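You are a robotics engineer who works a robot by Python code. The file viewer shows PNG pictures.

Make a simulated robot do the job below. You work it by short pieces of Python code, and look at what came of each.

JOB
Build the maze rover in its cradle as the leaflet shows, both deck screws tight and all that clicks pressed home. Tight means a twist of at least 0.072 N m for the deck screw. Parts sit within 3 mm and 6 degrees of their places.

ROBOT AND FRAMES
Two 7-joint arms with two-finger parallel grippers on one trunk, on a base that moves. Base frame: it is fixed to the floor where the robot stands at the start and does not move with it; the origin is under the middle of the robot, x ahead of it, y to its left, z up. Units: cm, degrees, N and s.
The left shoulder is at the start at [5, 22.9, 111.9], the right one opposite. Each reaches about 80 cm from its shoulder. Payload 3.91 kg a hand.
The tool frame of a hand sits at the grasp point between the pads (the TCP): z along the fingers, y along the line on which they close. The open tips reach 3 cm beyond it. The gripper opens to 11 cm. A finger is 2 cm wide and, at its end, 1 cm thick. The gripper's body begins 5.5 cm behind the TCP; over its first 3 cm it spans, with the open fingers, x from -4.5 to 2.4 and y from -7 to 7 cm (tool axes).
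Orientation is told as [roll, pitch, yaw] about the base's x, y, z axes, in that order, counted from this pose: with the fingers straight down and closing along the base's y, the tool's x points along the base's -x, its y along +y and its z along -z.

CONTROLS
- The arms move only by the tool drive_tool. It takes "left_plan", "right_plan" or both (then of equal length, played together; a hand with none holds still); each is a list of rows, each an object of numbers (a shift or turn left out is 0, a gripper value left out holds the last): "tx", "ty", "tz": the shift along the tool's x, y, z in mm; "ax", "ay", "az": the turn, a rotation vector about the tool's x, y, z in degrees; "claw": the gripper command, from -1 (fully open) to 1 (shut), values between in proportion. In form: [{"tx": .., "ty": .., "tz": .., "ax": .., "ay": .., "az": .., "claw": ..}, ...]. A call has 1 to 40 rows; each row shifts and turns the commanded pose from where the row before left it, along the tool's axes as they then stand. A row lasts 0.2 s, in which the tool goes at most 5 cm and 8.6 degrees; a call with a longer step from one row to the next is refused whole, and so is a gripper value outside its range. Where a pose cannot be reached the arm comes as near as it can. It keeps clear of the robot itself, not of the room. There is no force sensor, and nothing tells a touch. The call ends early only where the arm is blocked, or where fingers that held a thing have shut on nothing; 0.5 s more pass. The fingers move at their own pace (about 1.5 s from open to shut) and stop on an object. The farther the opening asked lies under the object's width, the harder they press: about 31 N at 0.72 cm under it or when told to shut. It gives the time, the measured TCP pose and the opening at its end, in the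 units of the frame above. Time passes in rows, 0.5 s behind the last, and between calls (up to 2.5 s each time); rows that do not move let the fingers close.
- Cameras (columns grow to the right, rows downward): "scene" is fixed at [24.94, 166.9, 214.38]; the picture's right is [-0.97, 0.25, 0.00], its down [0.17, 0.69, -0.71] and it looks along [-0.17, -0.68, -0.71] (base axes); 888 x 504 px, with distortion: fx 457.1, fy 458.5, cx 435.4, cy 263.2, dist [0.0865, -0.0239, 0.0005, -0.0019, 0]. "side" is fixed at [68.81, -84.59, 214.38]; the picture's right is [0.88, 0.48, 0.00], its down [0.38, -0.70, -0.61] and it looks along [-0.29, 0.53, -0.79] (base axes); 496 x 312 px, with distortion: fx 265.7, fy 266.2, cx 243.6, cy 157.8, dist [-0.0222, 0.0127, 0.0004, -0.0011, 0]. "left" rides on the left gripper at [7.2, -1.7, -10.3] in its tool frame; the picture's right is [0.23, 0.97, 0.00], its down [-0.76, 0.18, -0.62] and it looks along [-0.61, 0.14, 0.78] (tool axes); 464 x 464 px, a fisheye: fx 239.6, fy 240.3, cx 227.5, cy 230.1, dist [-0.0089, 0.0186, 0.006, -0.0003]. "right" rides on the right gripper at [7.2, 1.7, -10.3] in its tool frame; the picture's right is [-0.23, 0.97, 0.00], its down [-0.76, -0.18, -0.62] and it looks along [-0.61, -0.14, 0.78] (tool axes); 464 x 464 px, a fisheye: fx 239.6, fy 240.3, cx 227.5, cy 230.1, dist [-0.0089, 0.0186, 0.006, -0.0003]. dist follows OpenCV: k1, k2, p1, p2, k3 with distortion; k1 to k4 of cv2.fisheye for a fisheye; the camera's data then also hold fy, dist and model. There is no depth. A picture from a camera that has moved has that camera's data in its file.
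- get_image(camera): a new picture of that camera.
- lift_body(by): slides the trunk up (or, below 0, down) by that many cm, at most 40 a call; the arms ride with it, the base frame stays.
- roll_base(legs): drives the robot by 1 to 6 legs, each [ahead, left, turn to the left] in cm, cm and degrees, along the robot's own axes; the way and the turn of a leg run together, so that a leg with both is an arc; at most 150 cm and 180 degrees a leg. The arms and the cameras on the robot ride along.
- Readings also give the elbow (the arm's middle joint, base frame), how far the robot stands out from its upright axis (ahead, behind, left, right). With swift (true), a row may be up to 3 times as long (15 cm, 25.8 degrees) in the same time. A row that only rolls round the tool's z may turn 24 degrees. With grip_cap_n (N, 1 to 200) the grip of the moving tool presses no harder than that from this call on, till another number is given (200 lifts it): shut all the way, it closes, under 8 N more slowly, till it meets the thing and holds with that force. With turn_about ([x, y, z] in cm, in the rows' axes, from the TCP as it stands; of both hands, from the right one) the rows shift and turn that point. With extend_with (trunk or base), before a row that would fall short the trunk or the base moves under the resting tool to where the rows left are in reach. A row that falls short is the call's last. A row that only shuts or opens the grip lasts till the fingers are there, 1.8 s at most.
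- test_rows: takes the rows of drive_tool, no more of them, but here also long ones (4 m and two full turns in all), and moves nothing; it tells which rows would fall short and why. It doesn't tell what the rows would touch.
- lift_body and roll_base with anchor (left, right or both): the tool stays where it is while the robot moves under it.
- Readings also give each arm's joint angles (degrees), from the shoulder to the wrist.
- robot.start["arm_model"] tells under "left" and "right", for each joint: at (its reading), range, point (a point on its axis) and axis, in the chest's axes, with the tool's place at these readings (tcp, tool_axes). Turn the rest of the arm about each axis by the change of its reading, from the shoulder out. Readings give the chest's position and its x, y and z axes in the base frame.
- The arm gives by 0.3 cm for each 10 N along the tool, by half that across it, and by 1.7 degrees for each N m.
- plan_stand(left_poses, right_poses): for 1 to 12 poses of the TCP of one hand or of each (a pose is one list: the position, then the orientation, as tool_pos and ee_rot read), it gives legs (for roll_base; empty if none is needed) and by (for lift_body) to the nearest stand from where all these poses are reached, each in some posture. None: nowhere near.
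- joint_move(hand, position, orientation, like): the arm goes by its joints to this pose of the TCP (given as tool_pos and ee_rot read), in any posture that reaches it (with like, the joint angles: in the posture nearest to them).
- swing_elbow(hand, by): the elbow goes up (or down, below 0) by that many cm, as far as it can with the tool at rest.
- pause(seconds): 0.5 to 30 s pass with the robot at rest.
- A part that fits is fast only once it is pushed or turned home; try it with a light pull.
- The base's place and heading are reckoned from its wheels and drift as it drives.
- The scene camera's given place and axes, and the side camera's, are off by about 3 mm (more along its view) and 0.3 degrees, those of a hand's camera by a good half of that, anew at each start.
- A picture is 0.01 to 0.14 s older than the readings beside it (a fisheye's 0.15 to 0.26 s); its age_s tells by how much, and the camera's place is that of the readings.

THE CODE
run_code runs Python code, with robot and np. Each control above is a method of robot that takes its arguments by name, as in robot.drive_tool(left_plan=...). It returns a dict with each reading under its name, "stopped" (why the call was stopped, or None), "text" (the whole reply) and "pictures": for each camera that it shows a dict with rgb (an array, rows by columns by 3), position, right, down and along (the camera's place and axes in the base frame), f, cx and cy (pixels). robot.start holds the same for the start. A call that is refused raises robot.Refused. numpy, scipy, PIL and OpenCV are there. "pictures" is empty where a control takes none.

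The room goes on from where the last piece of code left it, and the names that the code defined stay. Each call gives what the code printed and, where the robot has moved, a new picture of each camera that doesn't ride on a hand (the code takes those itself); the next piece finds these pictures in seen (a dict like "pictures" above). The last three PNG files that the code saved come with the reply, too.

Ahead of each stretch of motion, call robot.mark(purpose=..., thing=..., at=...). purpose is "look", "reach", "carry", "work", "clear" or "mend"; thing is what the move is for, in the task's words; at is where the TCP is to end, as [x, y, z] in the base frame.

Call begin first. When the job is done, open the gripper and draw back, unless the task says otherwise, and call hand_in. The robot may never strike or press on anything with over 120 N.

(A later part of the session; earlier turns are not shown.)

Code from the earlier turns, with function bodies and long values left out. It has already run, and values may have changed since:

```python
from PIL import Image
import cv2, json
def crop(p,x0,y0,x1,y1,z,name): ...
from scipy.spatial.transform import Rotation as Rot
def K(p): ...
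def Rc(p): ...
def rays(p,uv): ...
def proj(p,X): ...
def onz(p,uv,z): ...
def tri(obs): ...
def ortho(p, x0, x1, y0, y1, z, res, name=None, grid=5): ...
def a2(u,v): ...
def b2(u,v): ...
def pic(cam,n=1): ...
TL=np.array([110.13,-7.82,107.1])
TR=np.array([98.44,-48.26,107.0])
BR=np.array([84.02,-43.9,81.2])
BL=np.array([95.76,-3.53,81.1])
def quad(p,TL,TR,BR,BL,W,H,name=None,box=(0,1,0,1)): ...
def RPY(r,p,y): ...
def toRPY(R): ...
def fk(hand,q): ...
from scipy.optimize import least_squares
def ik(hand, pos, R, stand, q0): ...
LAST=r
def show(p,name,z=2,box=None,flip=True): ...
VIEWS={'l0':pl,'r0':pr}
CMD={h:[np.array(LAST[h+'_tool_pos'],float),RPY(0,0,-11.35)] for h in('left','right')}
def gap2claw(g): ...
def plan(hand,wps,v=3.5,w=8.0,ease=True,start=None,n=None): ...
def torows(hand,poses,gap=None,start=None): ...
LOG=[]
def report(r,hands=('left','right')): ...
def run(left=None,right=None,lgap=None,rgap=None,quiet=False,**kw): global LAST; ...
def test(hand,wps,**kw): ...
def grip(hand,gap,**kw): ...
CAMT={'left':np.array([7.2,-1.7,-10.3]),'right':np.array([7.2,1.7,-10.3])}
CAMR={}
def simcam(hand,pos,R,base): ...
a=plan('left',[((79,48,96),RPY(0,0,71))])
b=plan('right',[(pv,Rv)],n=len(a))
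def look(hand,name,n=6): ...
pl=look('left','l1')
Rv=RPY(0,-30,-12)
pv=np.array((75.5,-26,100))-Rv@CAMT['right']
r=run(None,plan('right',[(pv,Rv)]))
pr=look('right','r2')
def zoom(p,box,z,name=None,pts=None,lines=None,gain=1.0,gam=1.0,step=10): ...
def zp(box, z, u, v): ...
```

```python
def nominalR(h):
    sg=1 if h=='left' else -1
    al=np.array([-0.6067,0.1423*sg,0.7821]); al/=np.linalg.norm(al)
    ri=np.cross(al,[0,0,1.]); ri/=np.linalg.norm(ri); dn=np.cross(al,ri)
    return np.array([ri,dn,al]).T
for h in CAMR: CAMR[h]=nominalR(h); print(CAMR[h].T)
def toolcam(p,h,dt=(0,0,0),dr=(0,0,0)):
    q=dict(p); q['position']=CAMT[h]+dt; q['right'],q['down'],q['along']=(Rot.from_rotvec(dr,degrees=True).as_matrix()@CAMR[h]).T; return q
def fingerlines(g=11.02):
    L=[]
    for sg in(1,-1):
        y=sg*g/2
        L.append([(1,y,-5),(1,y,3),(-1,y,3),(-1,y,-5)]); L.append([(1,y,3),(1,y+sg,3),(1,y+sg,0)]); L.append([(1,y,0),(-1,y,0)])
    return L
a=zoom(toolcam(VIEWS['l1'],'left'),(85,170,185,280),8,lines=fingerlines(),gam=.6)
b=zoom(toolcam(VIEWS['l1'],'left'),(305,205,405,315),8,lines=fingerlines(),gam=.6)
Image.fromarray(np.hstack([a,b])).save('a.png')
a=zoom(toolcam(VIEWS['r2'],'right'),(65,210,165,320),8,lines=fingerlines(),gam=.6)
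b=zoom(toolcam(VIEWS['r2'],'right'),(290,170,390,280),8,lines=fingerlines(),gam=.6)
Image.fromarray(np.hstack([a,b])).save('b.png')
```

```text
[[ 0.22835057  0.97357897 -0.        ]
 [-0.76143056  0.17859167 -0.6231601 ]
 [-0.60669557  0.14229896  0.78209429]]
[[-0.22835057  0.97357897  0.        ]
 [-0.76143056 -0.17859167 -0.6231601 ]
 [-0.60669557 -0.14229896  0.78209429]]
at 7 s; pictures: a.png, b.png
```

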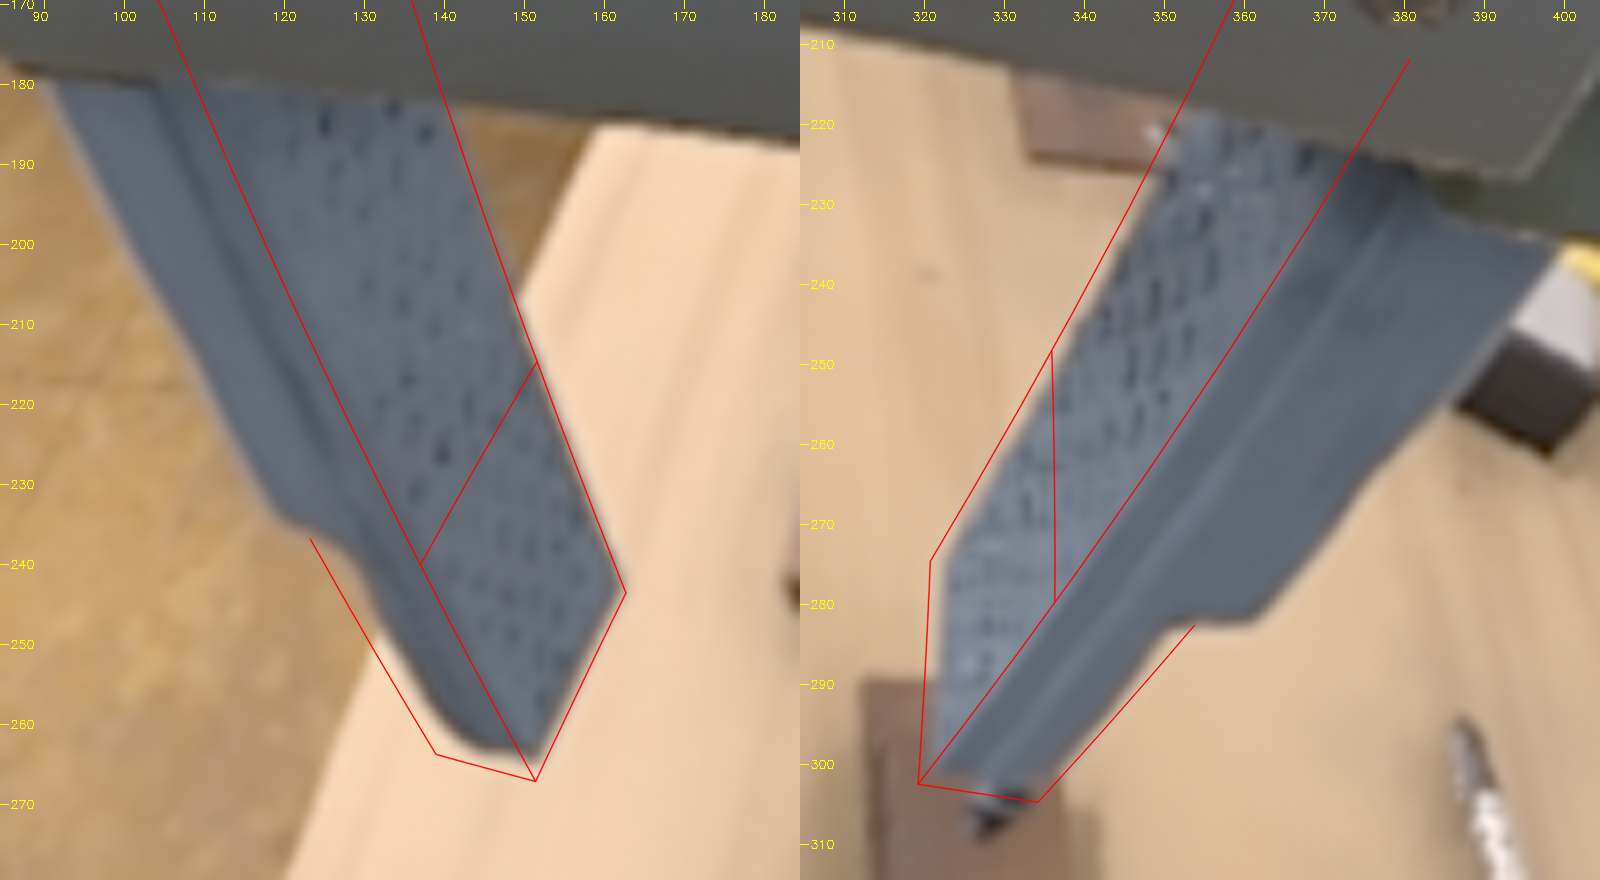

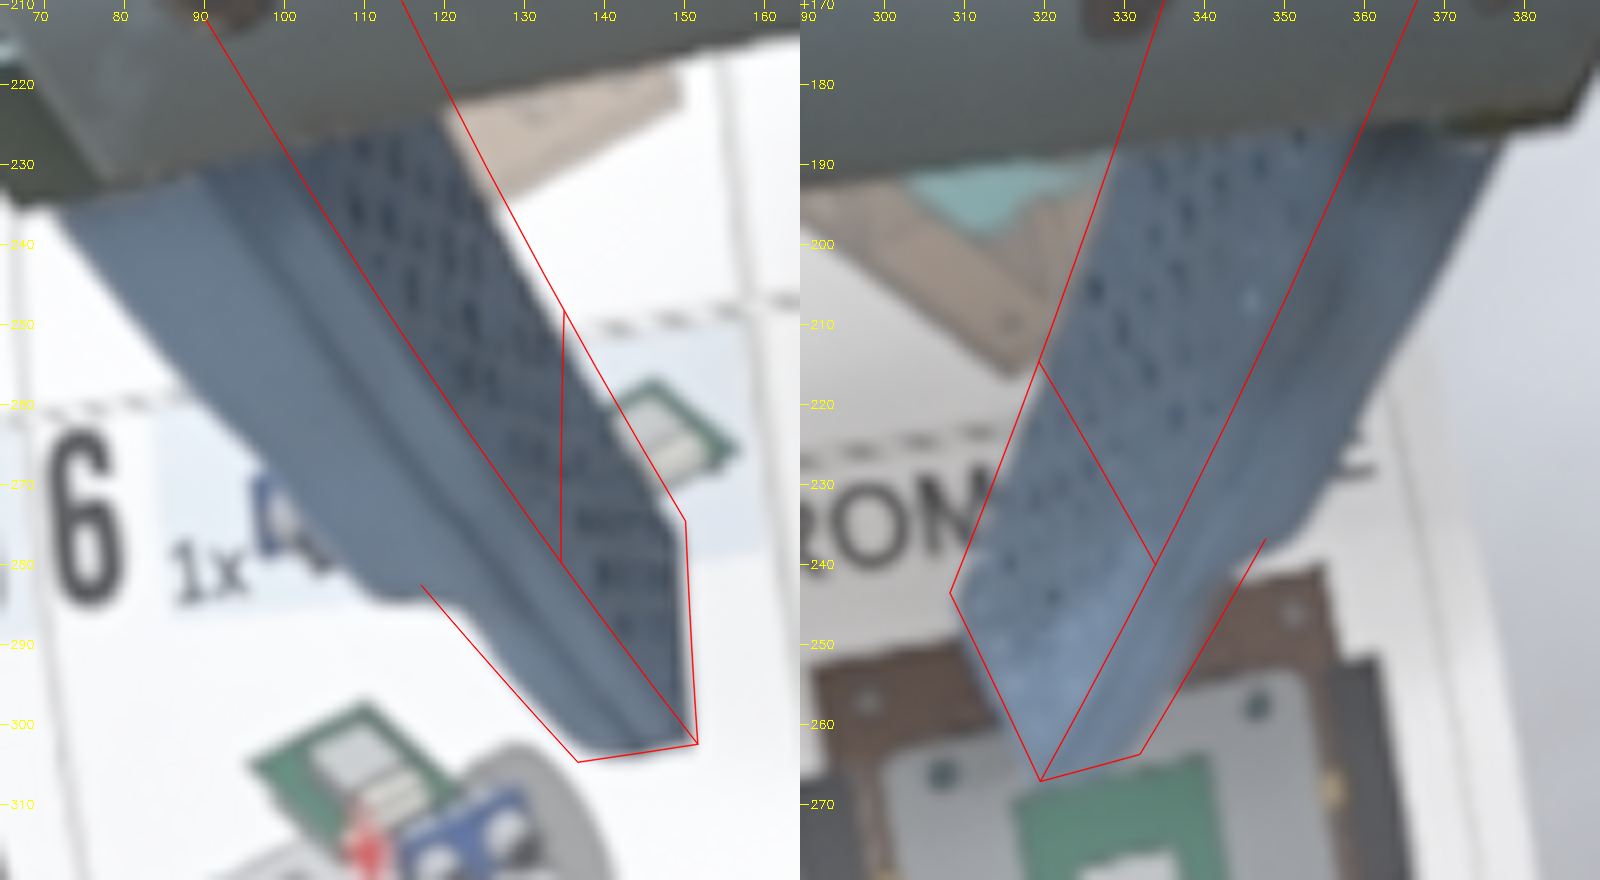

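```python
zoom(VIEWS['l0'],(85,260,205,375),10,'a.png')
zoom(VIEWS['l0'],(330,295,464,425),9,'b.png',gain=1.6,gam=.8)
zoom(VIEWS['r0'],(0,265,135,430),7,'c.png');
```

```text
at 7 s; pictures: a.png, b.png, c.png
```

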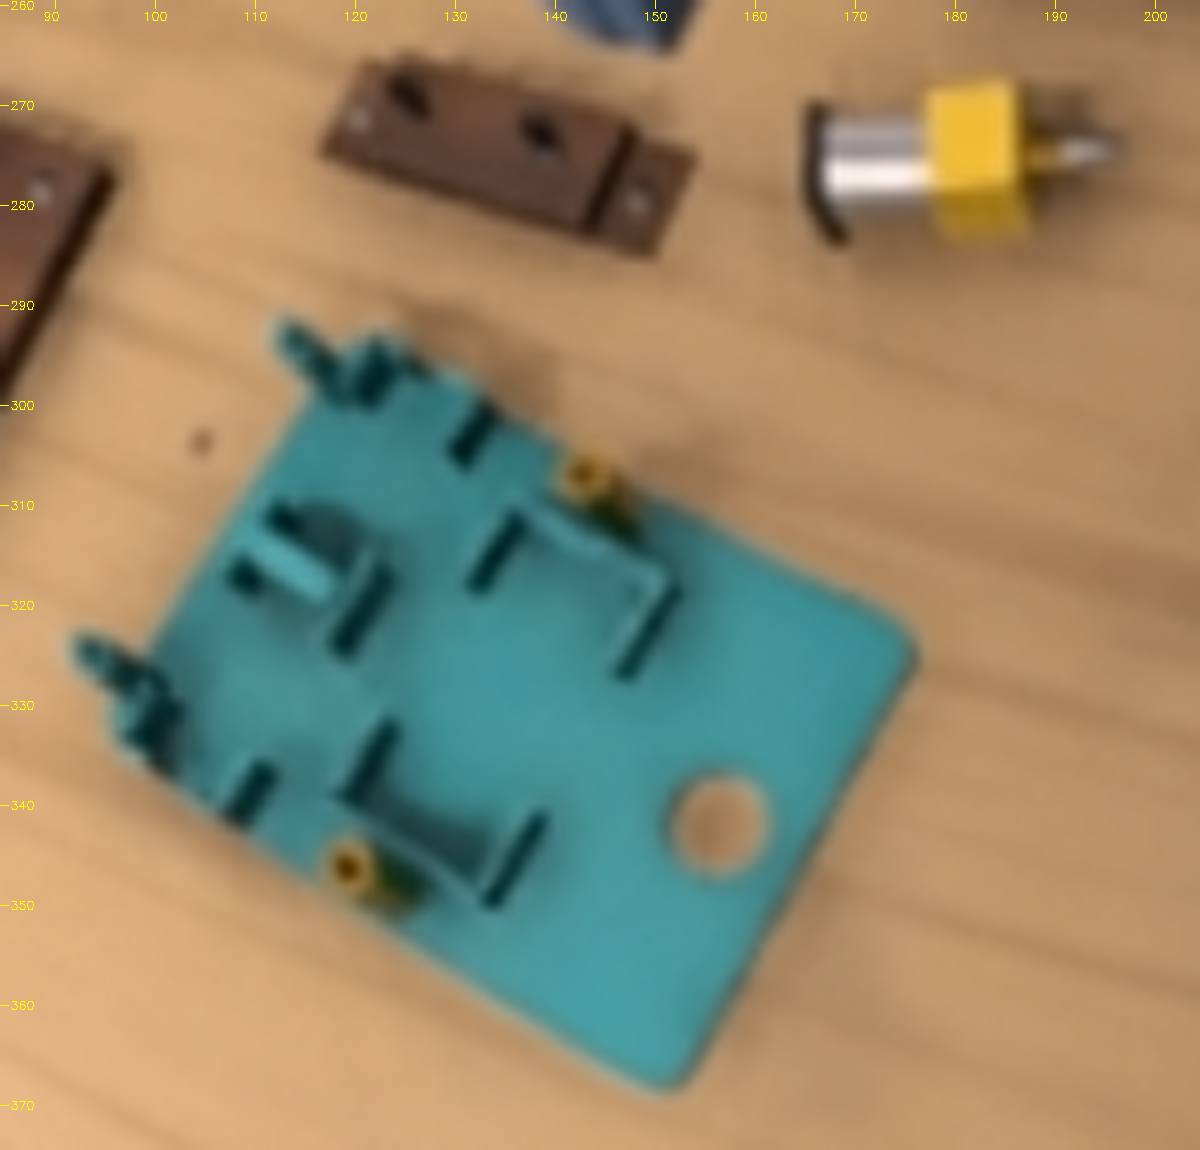

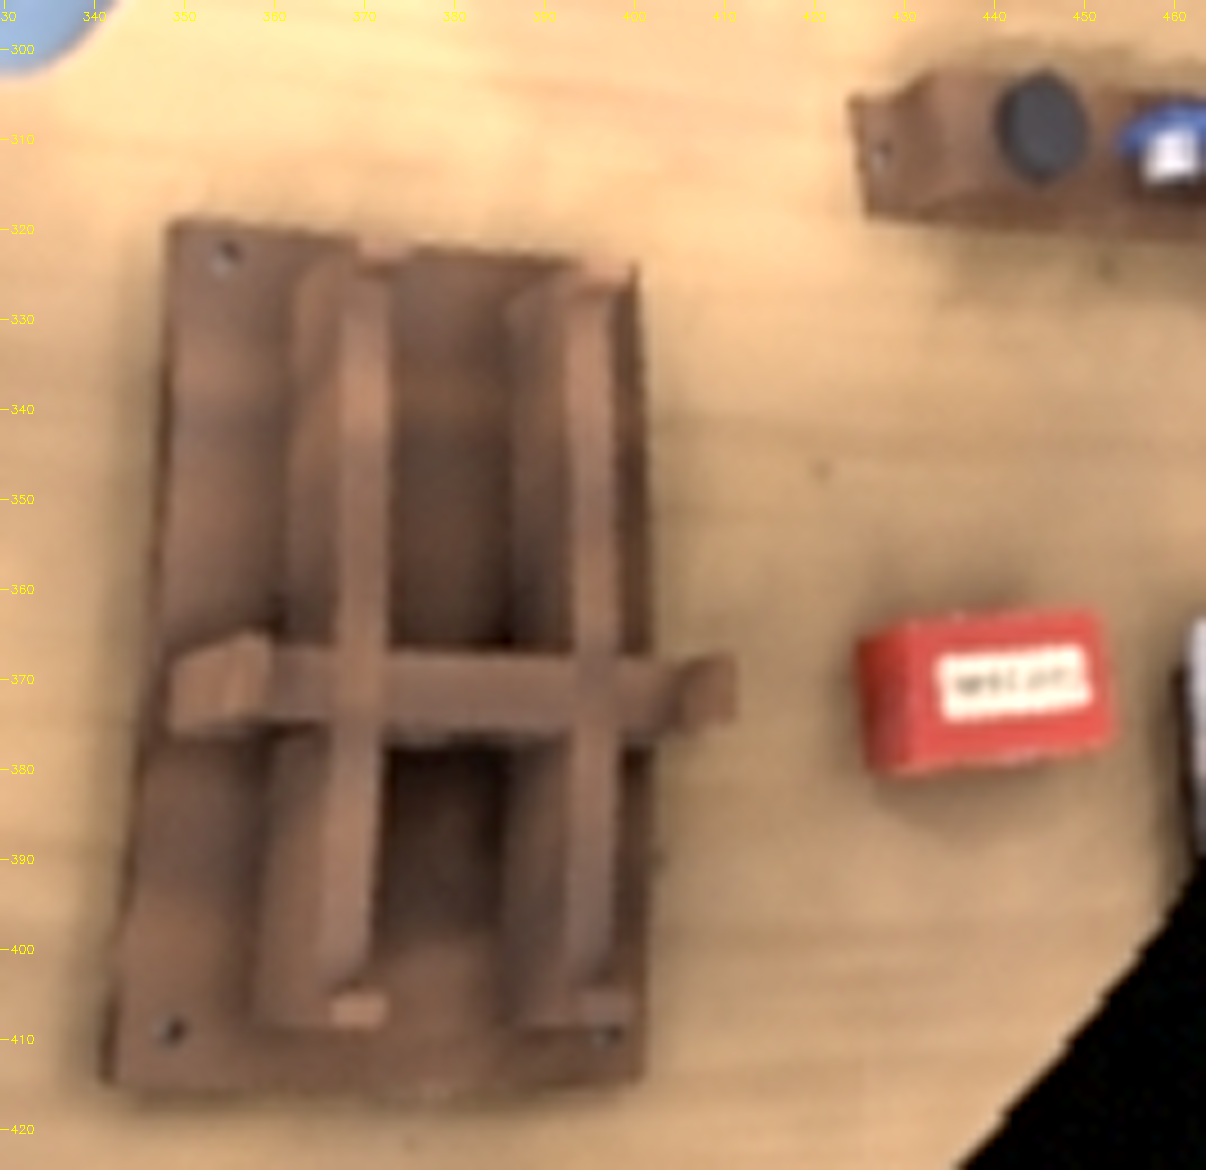

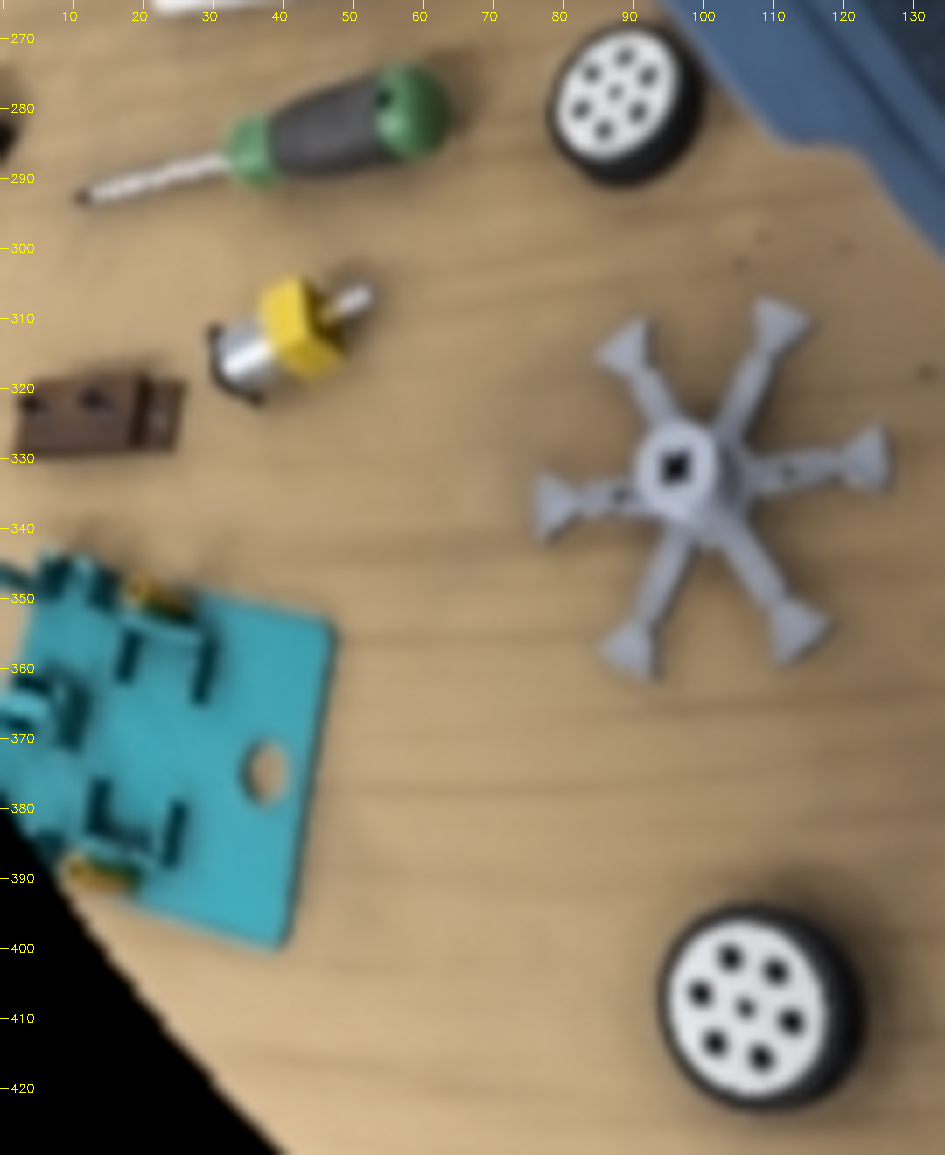

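```python
OBS={}
def ob(view,box,z,**pts):
    for n,(u,v) in pts.items(): OBS.setdefault(n,{})[view]=zp(box,z,u,v)
r_=LOG[0]
VIEWS['l0'].update(hand='left',cmd=(np.array([73.53,23.29,115.23]),RPY(0,0,-11.35)),meas=(np.array([73.53,23.29,115.23]),RPY(-.1,0,-11.4)),gap=11.02)
VIEWS['r0'].update(hand='right',cmd=(np.array([66.39,-4.49,114.97]),RPY(0,0,-11.35)),meas=(np.array([66.39,-4.49,114.97]),RPY(0,0,-11.3)),gap=11.03)
ob('l1',(140,275),7,c_sL=(216,543),c_sR=(867,729),c_hole=(445,979),speck1=(790,109),c_pL=(422,75),c_pR=(944,203),c_I=(637,322))
ob('l0',(85,260),10,c_sL=(348,868),c_sR=(583,473),c_hole=(718,824),speck1=(201,442),c_pL=(84,645),c_pR=(283,327),c_I=(285,563),rk2=(638,203))
ob('r0',(0,265),7,c_hole=(264,774),w1=(745,1007),w2=(615,93),star=(677,467))
ob('r0',(175,280),9,k_FL=(161,238),k_FR=(641,140),k_NL=(313,1022),k_NR=(853,893),k_nL=(419,967),k_nR=(741,886),speck2=(990,232),k_cFL=(112,208),k_cFR=(676,98))
ob('l0',(330,295),9,k_FL=(226,257),k_NL=(172,1029),k_NR=(603,1033),k_nL=(358,1009),k_nR=(607,1003),speck2=(822,468),k_cFL=(174,219),k_cFR=(637,261),rk1=(880,151),castor=(1043,126))
def rv(a): return Rot.from_rotvec(a,degrees=True).as_matrix()
CB={'left':np.zeros(6),'right':np.zeros(6)}   # bias of my commanded pose
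def toolpose(p):
    h=p['hand']; Rcam=Rc(p)@CAMR[h].T
    R=Rot.from_matrix([Rcam,p['meas'][1]]).mean().as_matrix()
    pos=(p['position']-R@CAMT[h]+p['meas'][0])/2
    return pos,R
MOUNT={'left':np.zeros(6),'right':np.zeros(6)}; VERR={}
def mkcam(p,tp,m,e):
    pos=tp[0]+e[:3]; R=rv(e[3:])@tp[1]; h=p['hand']
    q=dict(p); q['position']=pos+R@(CAMT[h]+m[:3]); q['right'],q['down'],q['along']=(R@rv(m[3:])@CAMR[h]).T; q['tool']=(pos,R); return q
def cam(v):
    p=VIEWS[v]; return mkcam(p,toolpose(p),MOUNT[p['hand']],VERR.get(v,np.zeros(6)))
def tcam(v):
    p=VIEWS[v]; m=MOUNT[p['hand']]; return toolcam(p,p['hand'],m[:3],m[3:])
# finger tip corners (x sign,y sign) -> pixel
FT={'left':{(1,1):zp((85,170),8,538,763),(-1,1):zp((85,170),8,622,592),(1,-1):zp((305,205),8,130,770),(-1,-1):zp((305,205),8,145,562)},
    'right':{(1,1):zp((65,210),8,688,745),(-1,1):zp((65,210),8,680,535),(1,-1):zp((290,170),8,235,785),(-1,-1):zp((290,170),8,152,612)}}
PTS={}
def ba(verbose=True,planes=()):
    global FING
    names=[n for n in OBS if len(OBS[n])>1]; vs=sorted({v for n in names for v in OBS[n]})
    tps={v:toolpose(VIEWS[v]) for v in vs}
    X0=np.array([tri([(cam(v),uv) for v,uv in OBS[n].items()])[0] for n in names])
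    idx={v:[i for i,n in enumerate(names) if v in OBS[n]] for v in vs}; uvs={v:np.array([OBS[names[i]][v] for i in idx[v]]) for v in vs}
    def unpack(x): return x[:6],x[6:12],x[12:15],x[15:15+6*len(vs)].reshape(-1,6),x[15+6*len(vs):].reshape(-1,3)
    def f(x):
        ml,mr,fg,E,X=unpack(x); M={'left':ml,'right':mr}; res=[]
        for j,v in enumerate(vs):
            c=mkcam(VIEWS[v],tps[v],M[VIEWS[v]['hand']],E[j]); res.append(((proj(c,X[idx[v]])-uvs[v])/.35).ravel())
        for h in M:
            c=toolcam(VIEWS['l0'],h,M[h][:3],M[h][3:])
            res.append(((proj(c,[(a*fg[0],b*fg[1],fg[2]) for a,b in FT[h]])-np.array(list(FT[h].values())))/.5).ravel())
            res.append(M[h]/[.15,.15,.15,.2,.2,.2])
        res.append((fg-[.95,5.51,3])/[.1,.03,.06]); res.append((E/[.05,.05,.05,.1,.1,.1]).ravel())
        for pre in planes:
            z=np.array([X[i,2] for i,n in enumerate(names) if n.startswith(pre)]); res.append((z-z.mean())/.01)
        return np.concatenate(res)
    x0=np.r_[MOUNT['left'],MOUNT['right'],.95,5.51,3,np.concatenate([VERR.get(v,np.zeros(6)) for v in vs]),X0.ravel()]
    o=least_squares(f,x0,loss='soft_l1',f_scale=2.0)
    ml,mr,FING,E,X=unpack(o.x); MOUNT['left'],MOUNT['right']=ml,mr
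    sg=np.sqrt(np.diag(np.linalg.inv(o.jac.T@o.jac)))
    for j,v in enumerate(vs): VERR[v]=E[j]
    for i,n in enumerate(names): PTS[n]=X[i]
    print('cost',round(o.cost,1),'dof',len(o.fun)-len(x0),'\nmountL',ml.round(2),sg[:6].round(2),'\nmountR',mr.round(2),sg[6:12].round(2),'fing',FING.round(2))
    if verbose:
        for v in vs: print(v,VERR[v].round(2))
    for n in names:
        e={v:float(np.linalg.norm(proj(cam(v),PTS[n])-uv).round(1)) for v,uv in OBS[n].items()}
        if verbose is True or (verbose and n.startswith(verbose)) or max(e.values())>1: print(n,PTS[n].round(2),e)
np.set_printoptions(suppress=True,linewidth=200)
zoom(VIEWS['l0'],(205,240,300,425),6,'a.png'); zoom(VIEWS['l1'],(295,270,464,464),6,'b.png')
ba(planes=['speck'])
```

```text
cost 9.3 dof 35 
mountL [-0.03  0.01  0.1  -0.07  0.16 -0.14] [0.06 0.04 0.08 0.12 0.14 0.11] 
mountR [-0.04 -0.06 -0.04  0.01 -0.09 -0.07] [0.06 0.05 0.08 0.14 0.16 0.12] fing [0.92 5.53 2.99]
l0 [-0.01  0.   -0.    0.03  0.03  0.03]
l1 [ 0.01 -0.01 -0.01 -0.   -0.01  0.01]
r0 [ 0.    0.01  0.01  0.03 -0.02 -0.02]
c_sL [72.31 45.21 82.57] {'l1': 0.0, 'l0': 0.0}
c_sR [80.94 41.91 82.65] {'l1': 0.0, 'l0': 0.1}
c_hole [74.79 38.8  79.96] {'l1': 0.0, 'l0': 0.1, 'r0': 0.1}
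speck1 [81.46 52.58 79.78] {'l1': 0.1, 'l0': 0.1}
c_pL [75.57 52.21 82.97] {'l1': 0.3, 'l0': 0.7}
c_pR [83.1 49.3 83.1] {'l1': 0.1, 'l0': 0.2}
c_I [78.47 48.41 81.84] {'l1': 0.2, 'l0': 0.5}
k_FL [78.87 -0.69 80.76] {'r0': 0.1, 'l0': 0.1}
k_NL [61.87  2.64 80.61] {'r0': 0.3, 'l0': 0.3}
k_NR [59.78 -8.02 80.36] {'r0': 0.3, 'l0': 0.3}
k_nL [61.91  0.17 84.01] {'r0': 0.1, 'l0': 0.1}
k_nR [60.85 -5.73 83.91] {'r0': 0.2, 'l0': 0.2}
speck2 [ 71.6  -17.74  79.78] {'r0': 0.0, 'l0': 0.0}
k_cFL [80.18  0.14 80.11] {'r0': 0.2, 'l0': 0.2}
k_cFR [ 77.56 -12.66  80.4 ] {'r0': 0.3, 'l0': 0.3}
at 7 s; pictures: a.png, b.png
```

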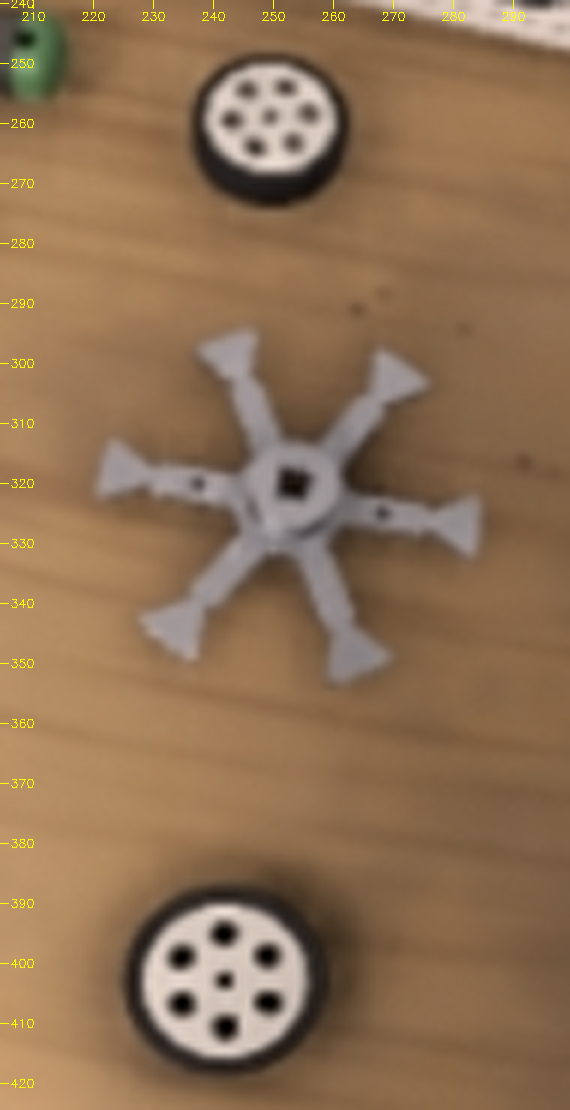

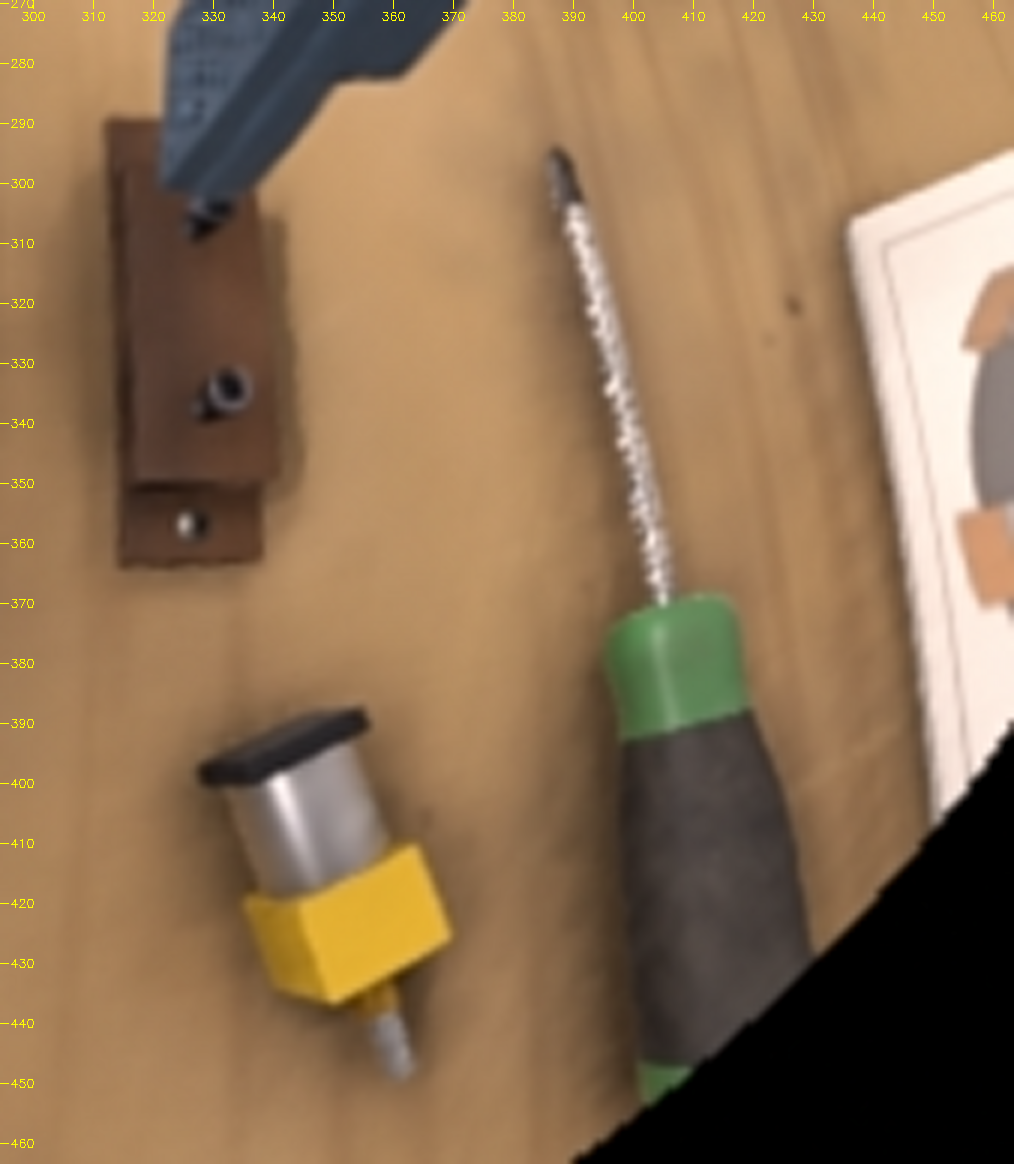

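```python
ob('l0',(205,240),6,w2=(270,117),w1=(225,980),star=(293,485),speck3=(524,463),speck4=(357,310))
ob('r0',(0,265),7,speck3=(926,372),speck4=(740,263),sd_tip=(77,199))
ob('l1',(295,270),6,rk2=(193,524),sd_tip=(556,147),mA1=(299,901),mA2=(416,843),mA3=(453,938),mA4=(333,1005))
ob('l0',(85,260),10,mA1=(930,193),mA2=(926,89),mA3=(1011,78),mA4=(1018,181))
ba(planes=['speck'],verbose=('w','m','sd','speck','c_'))
def frame(o,yaw): return (np.array(o,float),Rot.from_euler('z',yaw,degrees=True).as_matrix())
def W(F,X): return F[0]+np.array(X,float)@F[1].T
def Lc(F,X): return (np.array(X,float)-F[0])@F[1]
def camin(c,F):
    q=dict(c); q['position']=Lc(F,c['position']); q['right'],q['down'],q['along']=(F[1].T@Rc(c)).T; return q
ZT=PTS['speck1'][2]
d=PTS['c_sL']-PTS['c_sR']; yawc=np.degrees(np.arctan2(d[1],d[0]))-90
d2=(PTS['c_pL']+PTS['c_pR'])/2-PTS['c_hole']; print(yawc,np.degrees(np.arctan2(d2[1],d2[0])))
o=(PTS['c_sL']+PTS['c_sR'])/2; FC0=frame([o[0],o[1],ZT],yawc)
for n in PTS:
    if n.startswith('c_'): print(n,Lc(FC0,PTS[n]).round(2))
a=ortho(camin(cam('l1'),FC0),-8,10,-7,7,0.3,55,grid=1); b=ortho(camin(cam('l0'),FC0),-8,10,-7,7,0.3,55,grid=1)
Image.fromarray(np.hstack([a,b])).save('a.png')
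a=ortho(camin(cam('l1'),FC0),-8,10,-7,7,1.3,55,grid=1); b=ortho(camin(cam('l0'),FC0),-8,10,-7,7,1.3,55,grid=1)
Image.fromarray(np.hstack([a,b])).save('b.png')
print(camin(cam('l1'),FC0)['position'],camin(cam('l0'),FC0)['position'])
```

```text
cost 13.4 dof 48 
mountL [-0.03  0.    0.11 -0.11  0.15 -0.16] [0.05 0.04 0.08 0.11 0.13 0.11] 
mountR [-0.03 -0.08 -0.05 -0.07 -0.12 -0.09] [0.06 0.05 0.08 0.13 0.15 0.11] fing [0.92 5.53 2.99]
l0 [-0.01 -0.    0.    0.02  0.02  0.02]
l1 [ 0.01 -0.01 -0.02 -0.01  0.01  0.02]
r0 [ 0.    0.01  0.02  0.05 -0.04 -0.03]
c_sL [72.32 45.19 82.65] {'l1': 0.0, 'l0': 0.0}
c_sR [80.93 41.91 82.72] {'l1': 0.1, 'l0': 0.1}
c_hole [74.8  38.81 80.07] {'l1': 0.0, 'l0': 0.1, 'r0': 0.0}
speck1 [81.45 52.58 79.8 ] {'l1': 0.1, 'l0': 0.2}
c_pL [75.57 52.16 83.09] {'l1': 0.2, 'l0': 0.6}
c_pR [83.06 49.24 83.26] {'l1': 0.1, 'l0': 0.2}
c_I [78.46 48.37 81.97] {'l1': 0.2, 'l0': 0.4}
w1 [64.6  22.06 81.52] {'r0': 0.1, 'l0': 0.1}
w2 [93.82 21.12 81.52] {'r0': 0.1, 'l0': 0.1}
speck2 [ 71.63 -17.67  79.8 ] {'r0': 0.0, 'l0': 0.0}
speck3 [81.38 12.46 79.8 ] {'l0': 0.1, 'r0': 0.1}
speck4 [87.06 17.97 79.8 ] {'l0': 0.1, 'r0': 0.1}
sd_tip [99.28 48.94 80.06] {'r0': 0.2, 'l1': 0.1}
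mA1 [88.32 36.02 81.72] {'l1': 0.2, 'l0': 0.4}
mA2 [90.44 36.4  82.1 ] {'l1': 0.1, 'l0': 0.2}
mA3 [90.75 34.58 82.16] {'l1': 0.2, 'l0': 0.4}
mA4 [88.49 34.13 81.97] {'l1': 0.0, 'l0': 0.0}
69.13410982651652 69.2157914122872
c_sL [-0.    4.61  2.85]
c_sR [-0.   -4.61  2.92]
c_hole [-5.08  0.01  0.27]
c_pL [7.67 4.04 3.3 ]
c_pR [ 7.6  -3.99  3.47]
c_I [ 5.16 -0.    2.17]
[-1.98210311 -2.47261251 26.26156641] [-22.77699189   2.49066165  45.60765957]
at 7 s; pictures: a.png, b.png
```

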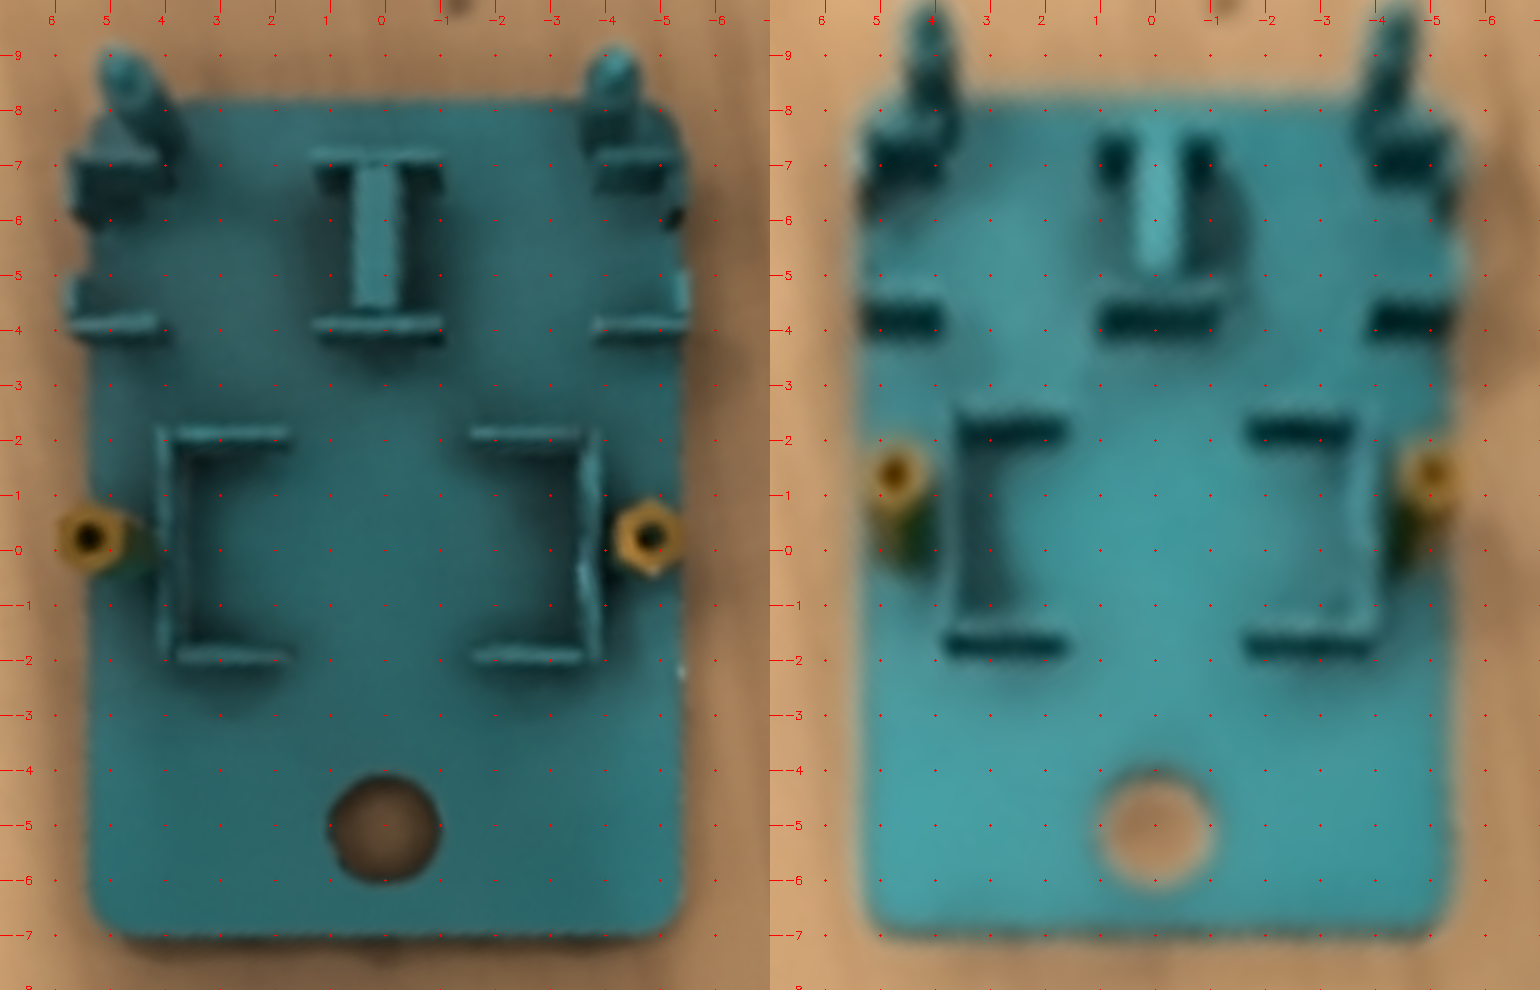

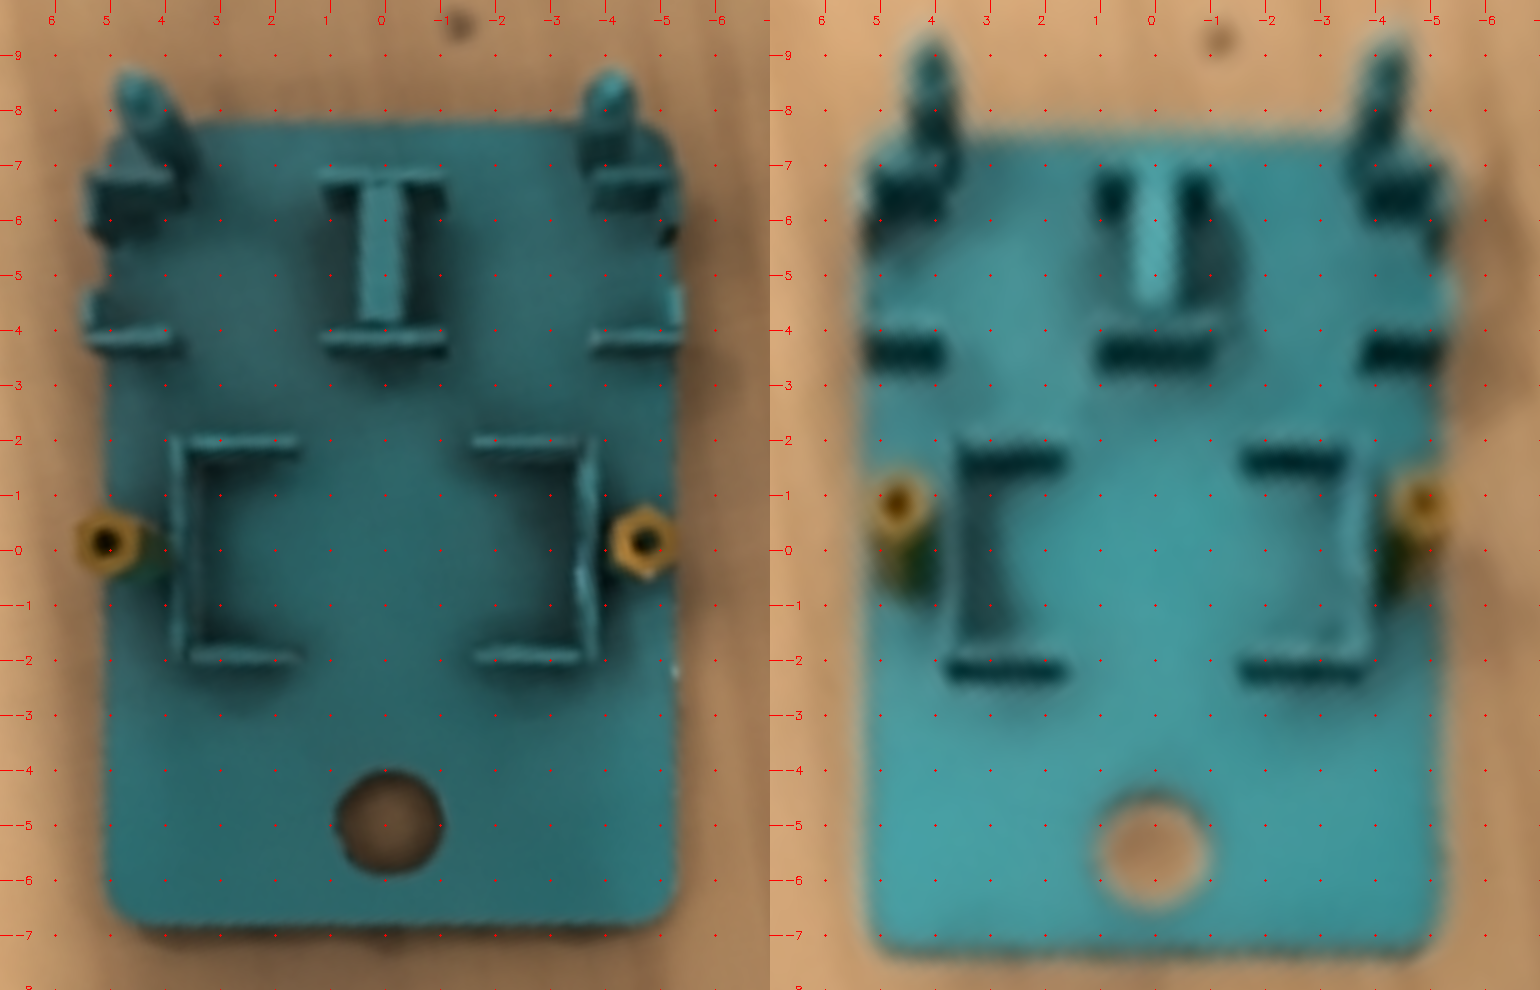

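```python
pg=W(FC0,[5.2,0,2.1+1.6+3]); Rg=RPY(0,0,yawc)
pr_=np.array([78.3,-25.0,94.5]); Rr=RPY(0,0,-100.5)
test('left',[(pg,Rg),(pg-[0,0,3],Rg),((74,0,93),RPY(0,0,-11)),((74,-5,87),RPY(0,0,-11))]); test('right',[((80,-26.5,96),RPY(0,-8,-40)),(pr_,Rr)])
robot.mark(purpose='reach',thing='the chassis',at=[float(x) for x in pg])
b=plan('right',[((80,-26.5,96),RPY(0,-8,-40)),(pr_,Rr)]); a=plan('left',[(pg,Rg)],n=9)
r=run(a,b,lgap=2.6,rgap=5.0)
pl=look('left','l2'); pr=look('right','r3')
show(pl,'a.png');show(pr,'b.png')
ortho(camin(cam('l2'),FC0),-8,10,-7,7,1.3,70,'c.png',grid=1);
```

```text
every row is in reach
every row is in reach
t 10.5 stopped: None chest [38.78, 17.39, 111.99]
left pos [78.45, 48.43, 86.39] rot [0.2, 0.0, 68.9] gap 2.55 | meas-cmd [-0.02  0.02 -0.11] [ 0.1  0.2 -0.2] q [95.5, 88.5, -108.9, 123.5, 82.7, -78.8, 116.0]
right pos [78.32, -24.99, 94.66] rot [0.0, -0.2, -100.5] gap 5.05 | meas-cmd [0.02 0.01 0.16] [-0.2  0.  -0. ] q [103.4, 61.1, -104.7, 96.8, -84.1, 86.4, -56.2]
["left joints allow a turn about the tool's z of: [280.0, -50.0]", "right joints allow a turn about the tool's z of: [230.0, -110.0]"]
l2 cam in cmd frame [  7.14  -1.72 -10.25] rot [-0.01  0.   -0.34]
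r3 cam in cmd frame [  7.36   1.75 -10.28] rot [-0.13  0.05  0.16]
at 11 s; pictures: scene, side, a.png, b.png, c.png
```

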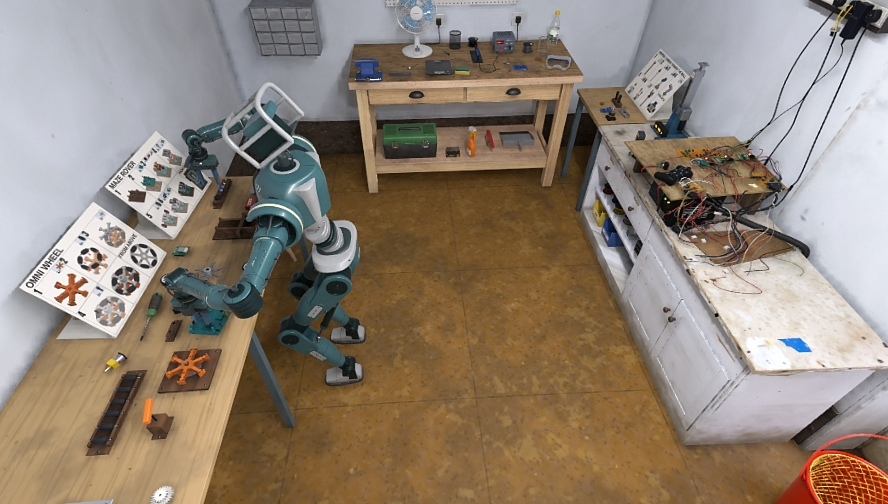

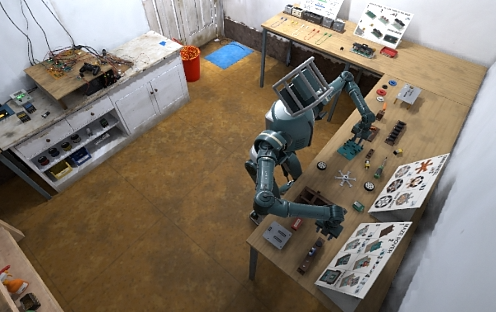

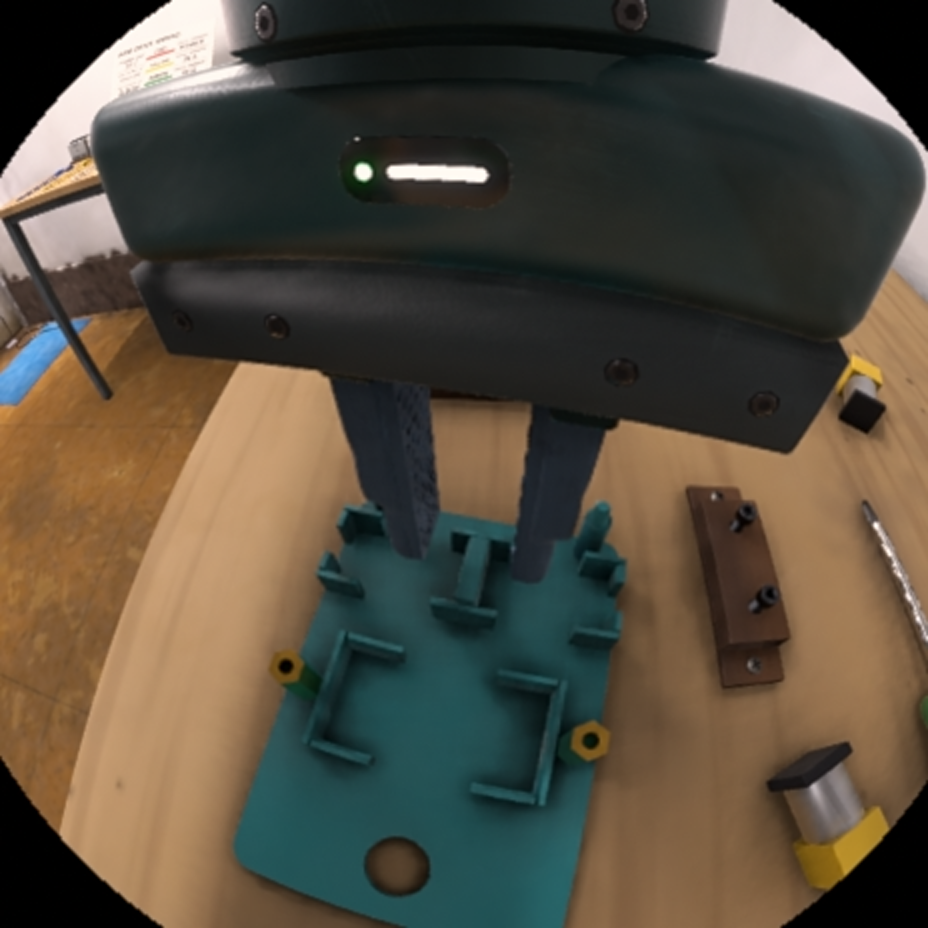

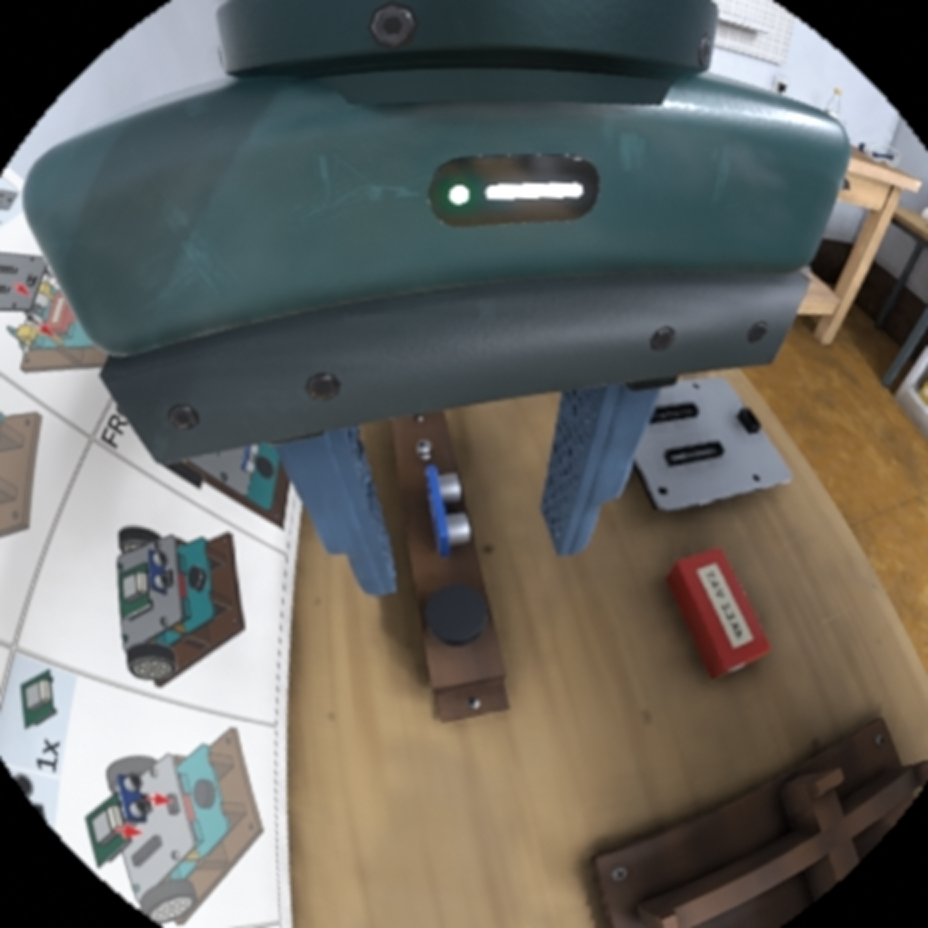

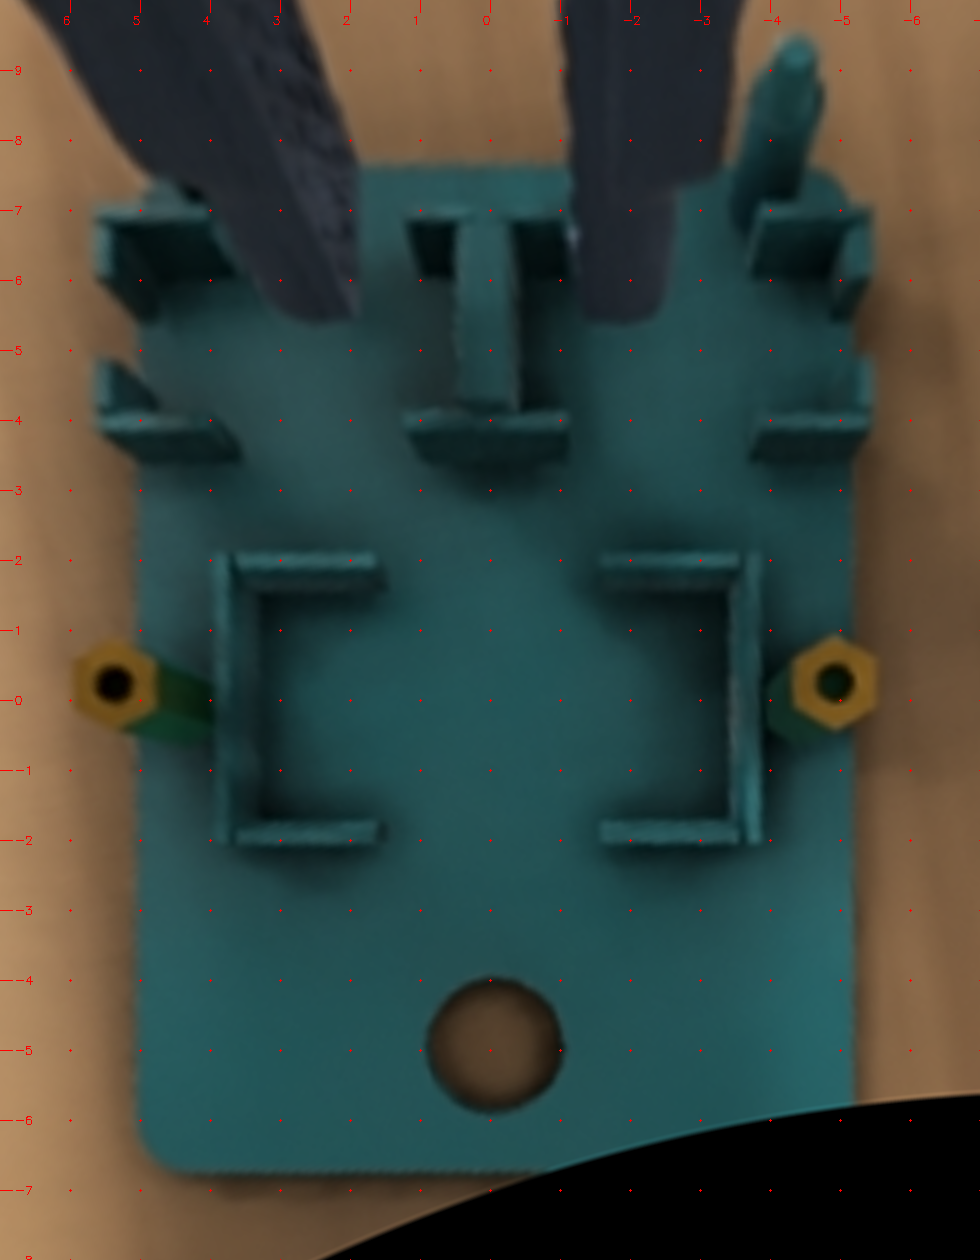

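```python
zoom(VIEWS['l2'],(125,240,325,460),6,'a.png',gain=1.3,gam=.8)
zoom(VIEWS['r3'],(285,345,464,464),8,'b.png',gain=1.6,gam=.8)
zoom(VIEWS['r3'],(180,180,400,370),7,'c.png',gain=1.2,gam=.8);
```

```text
at 11 s; pictures: a.png, b.png, c.png
```

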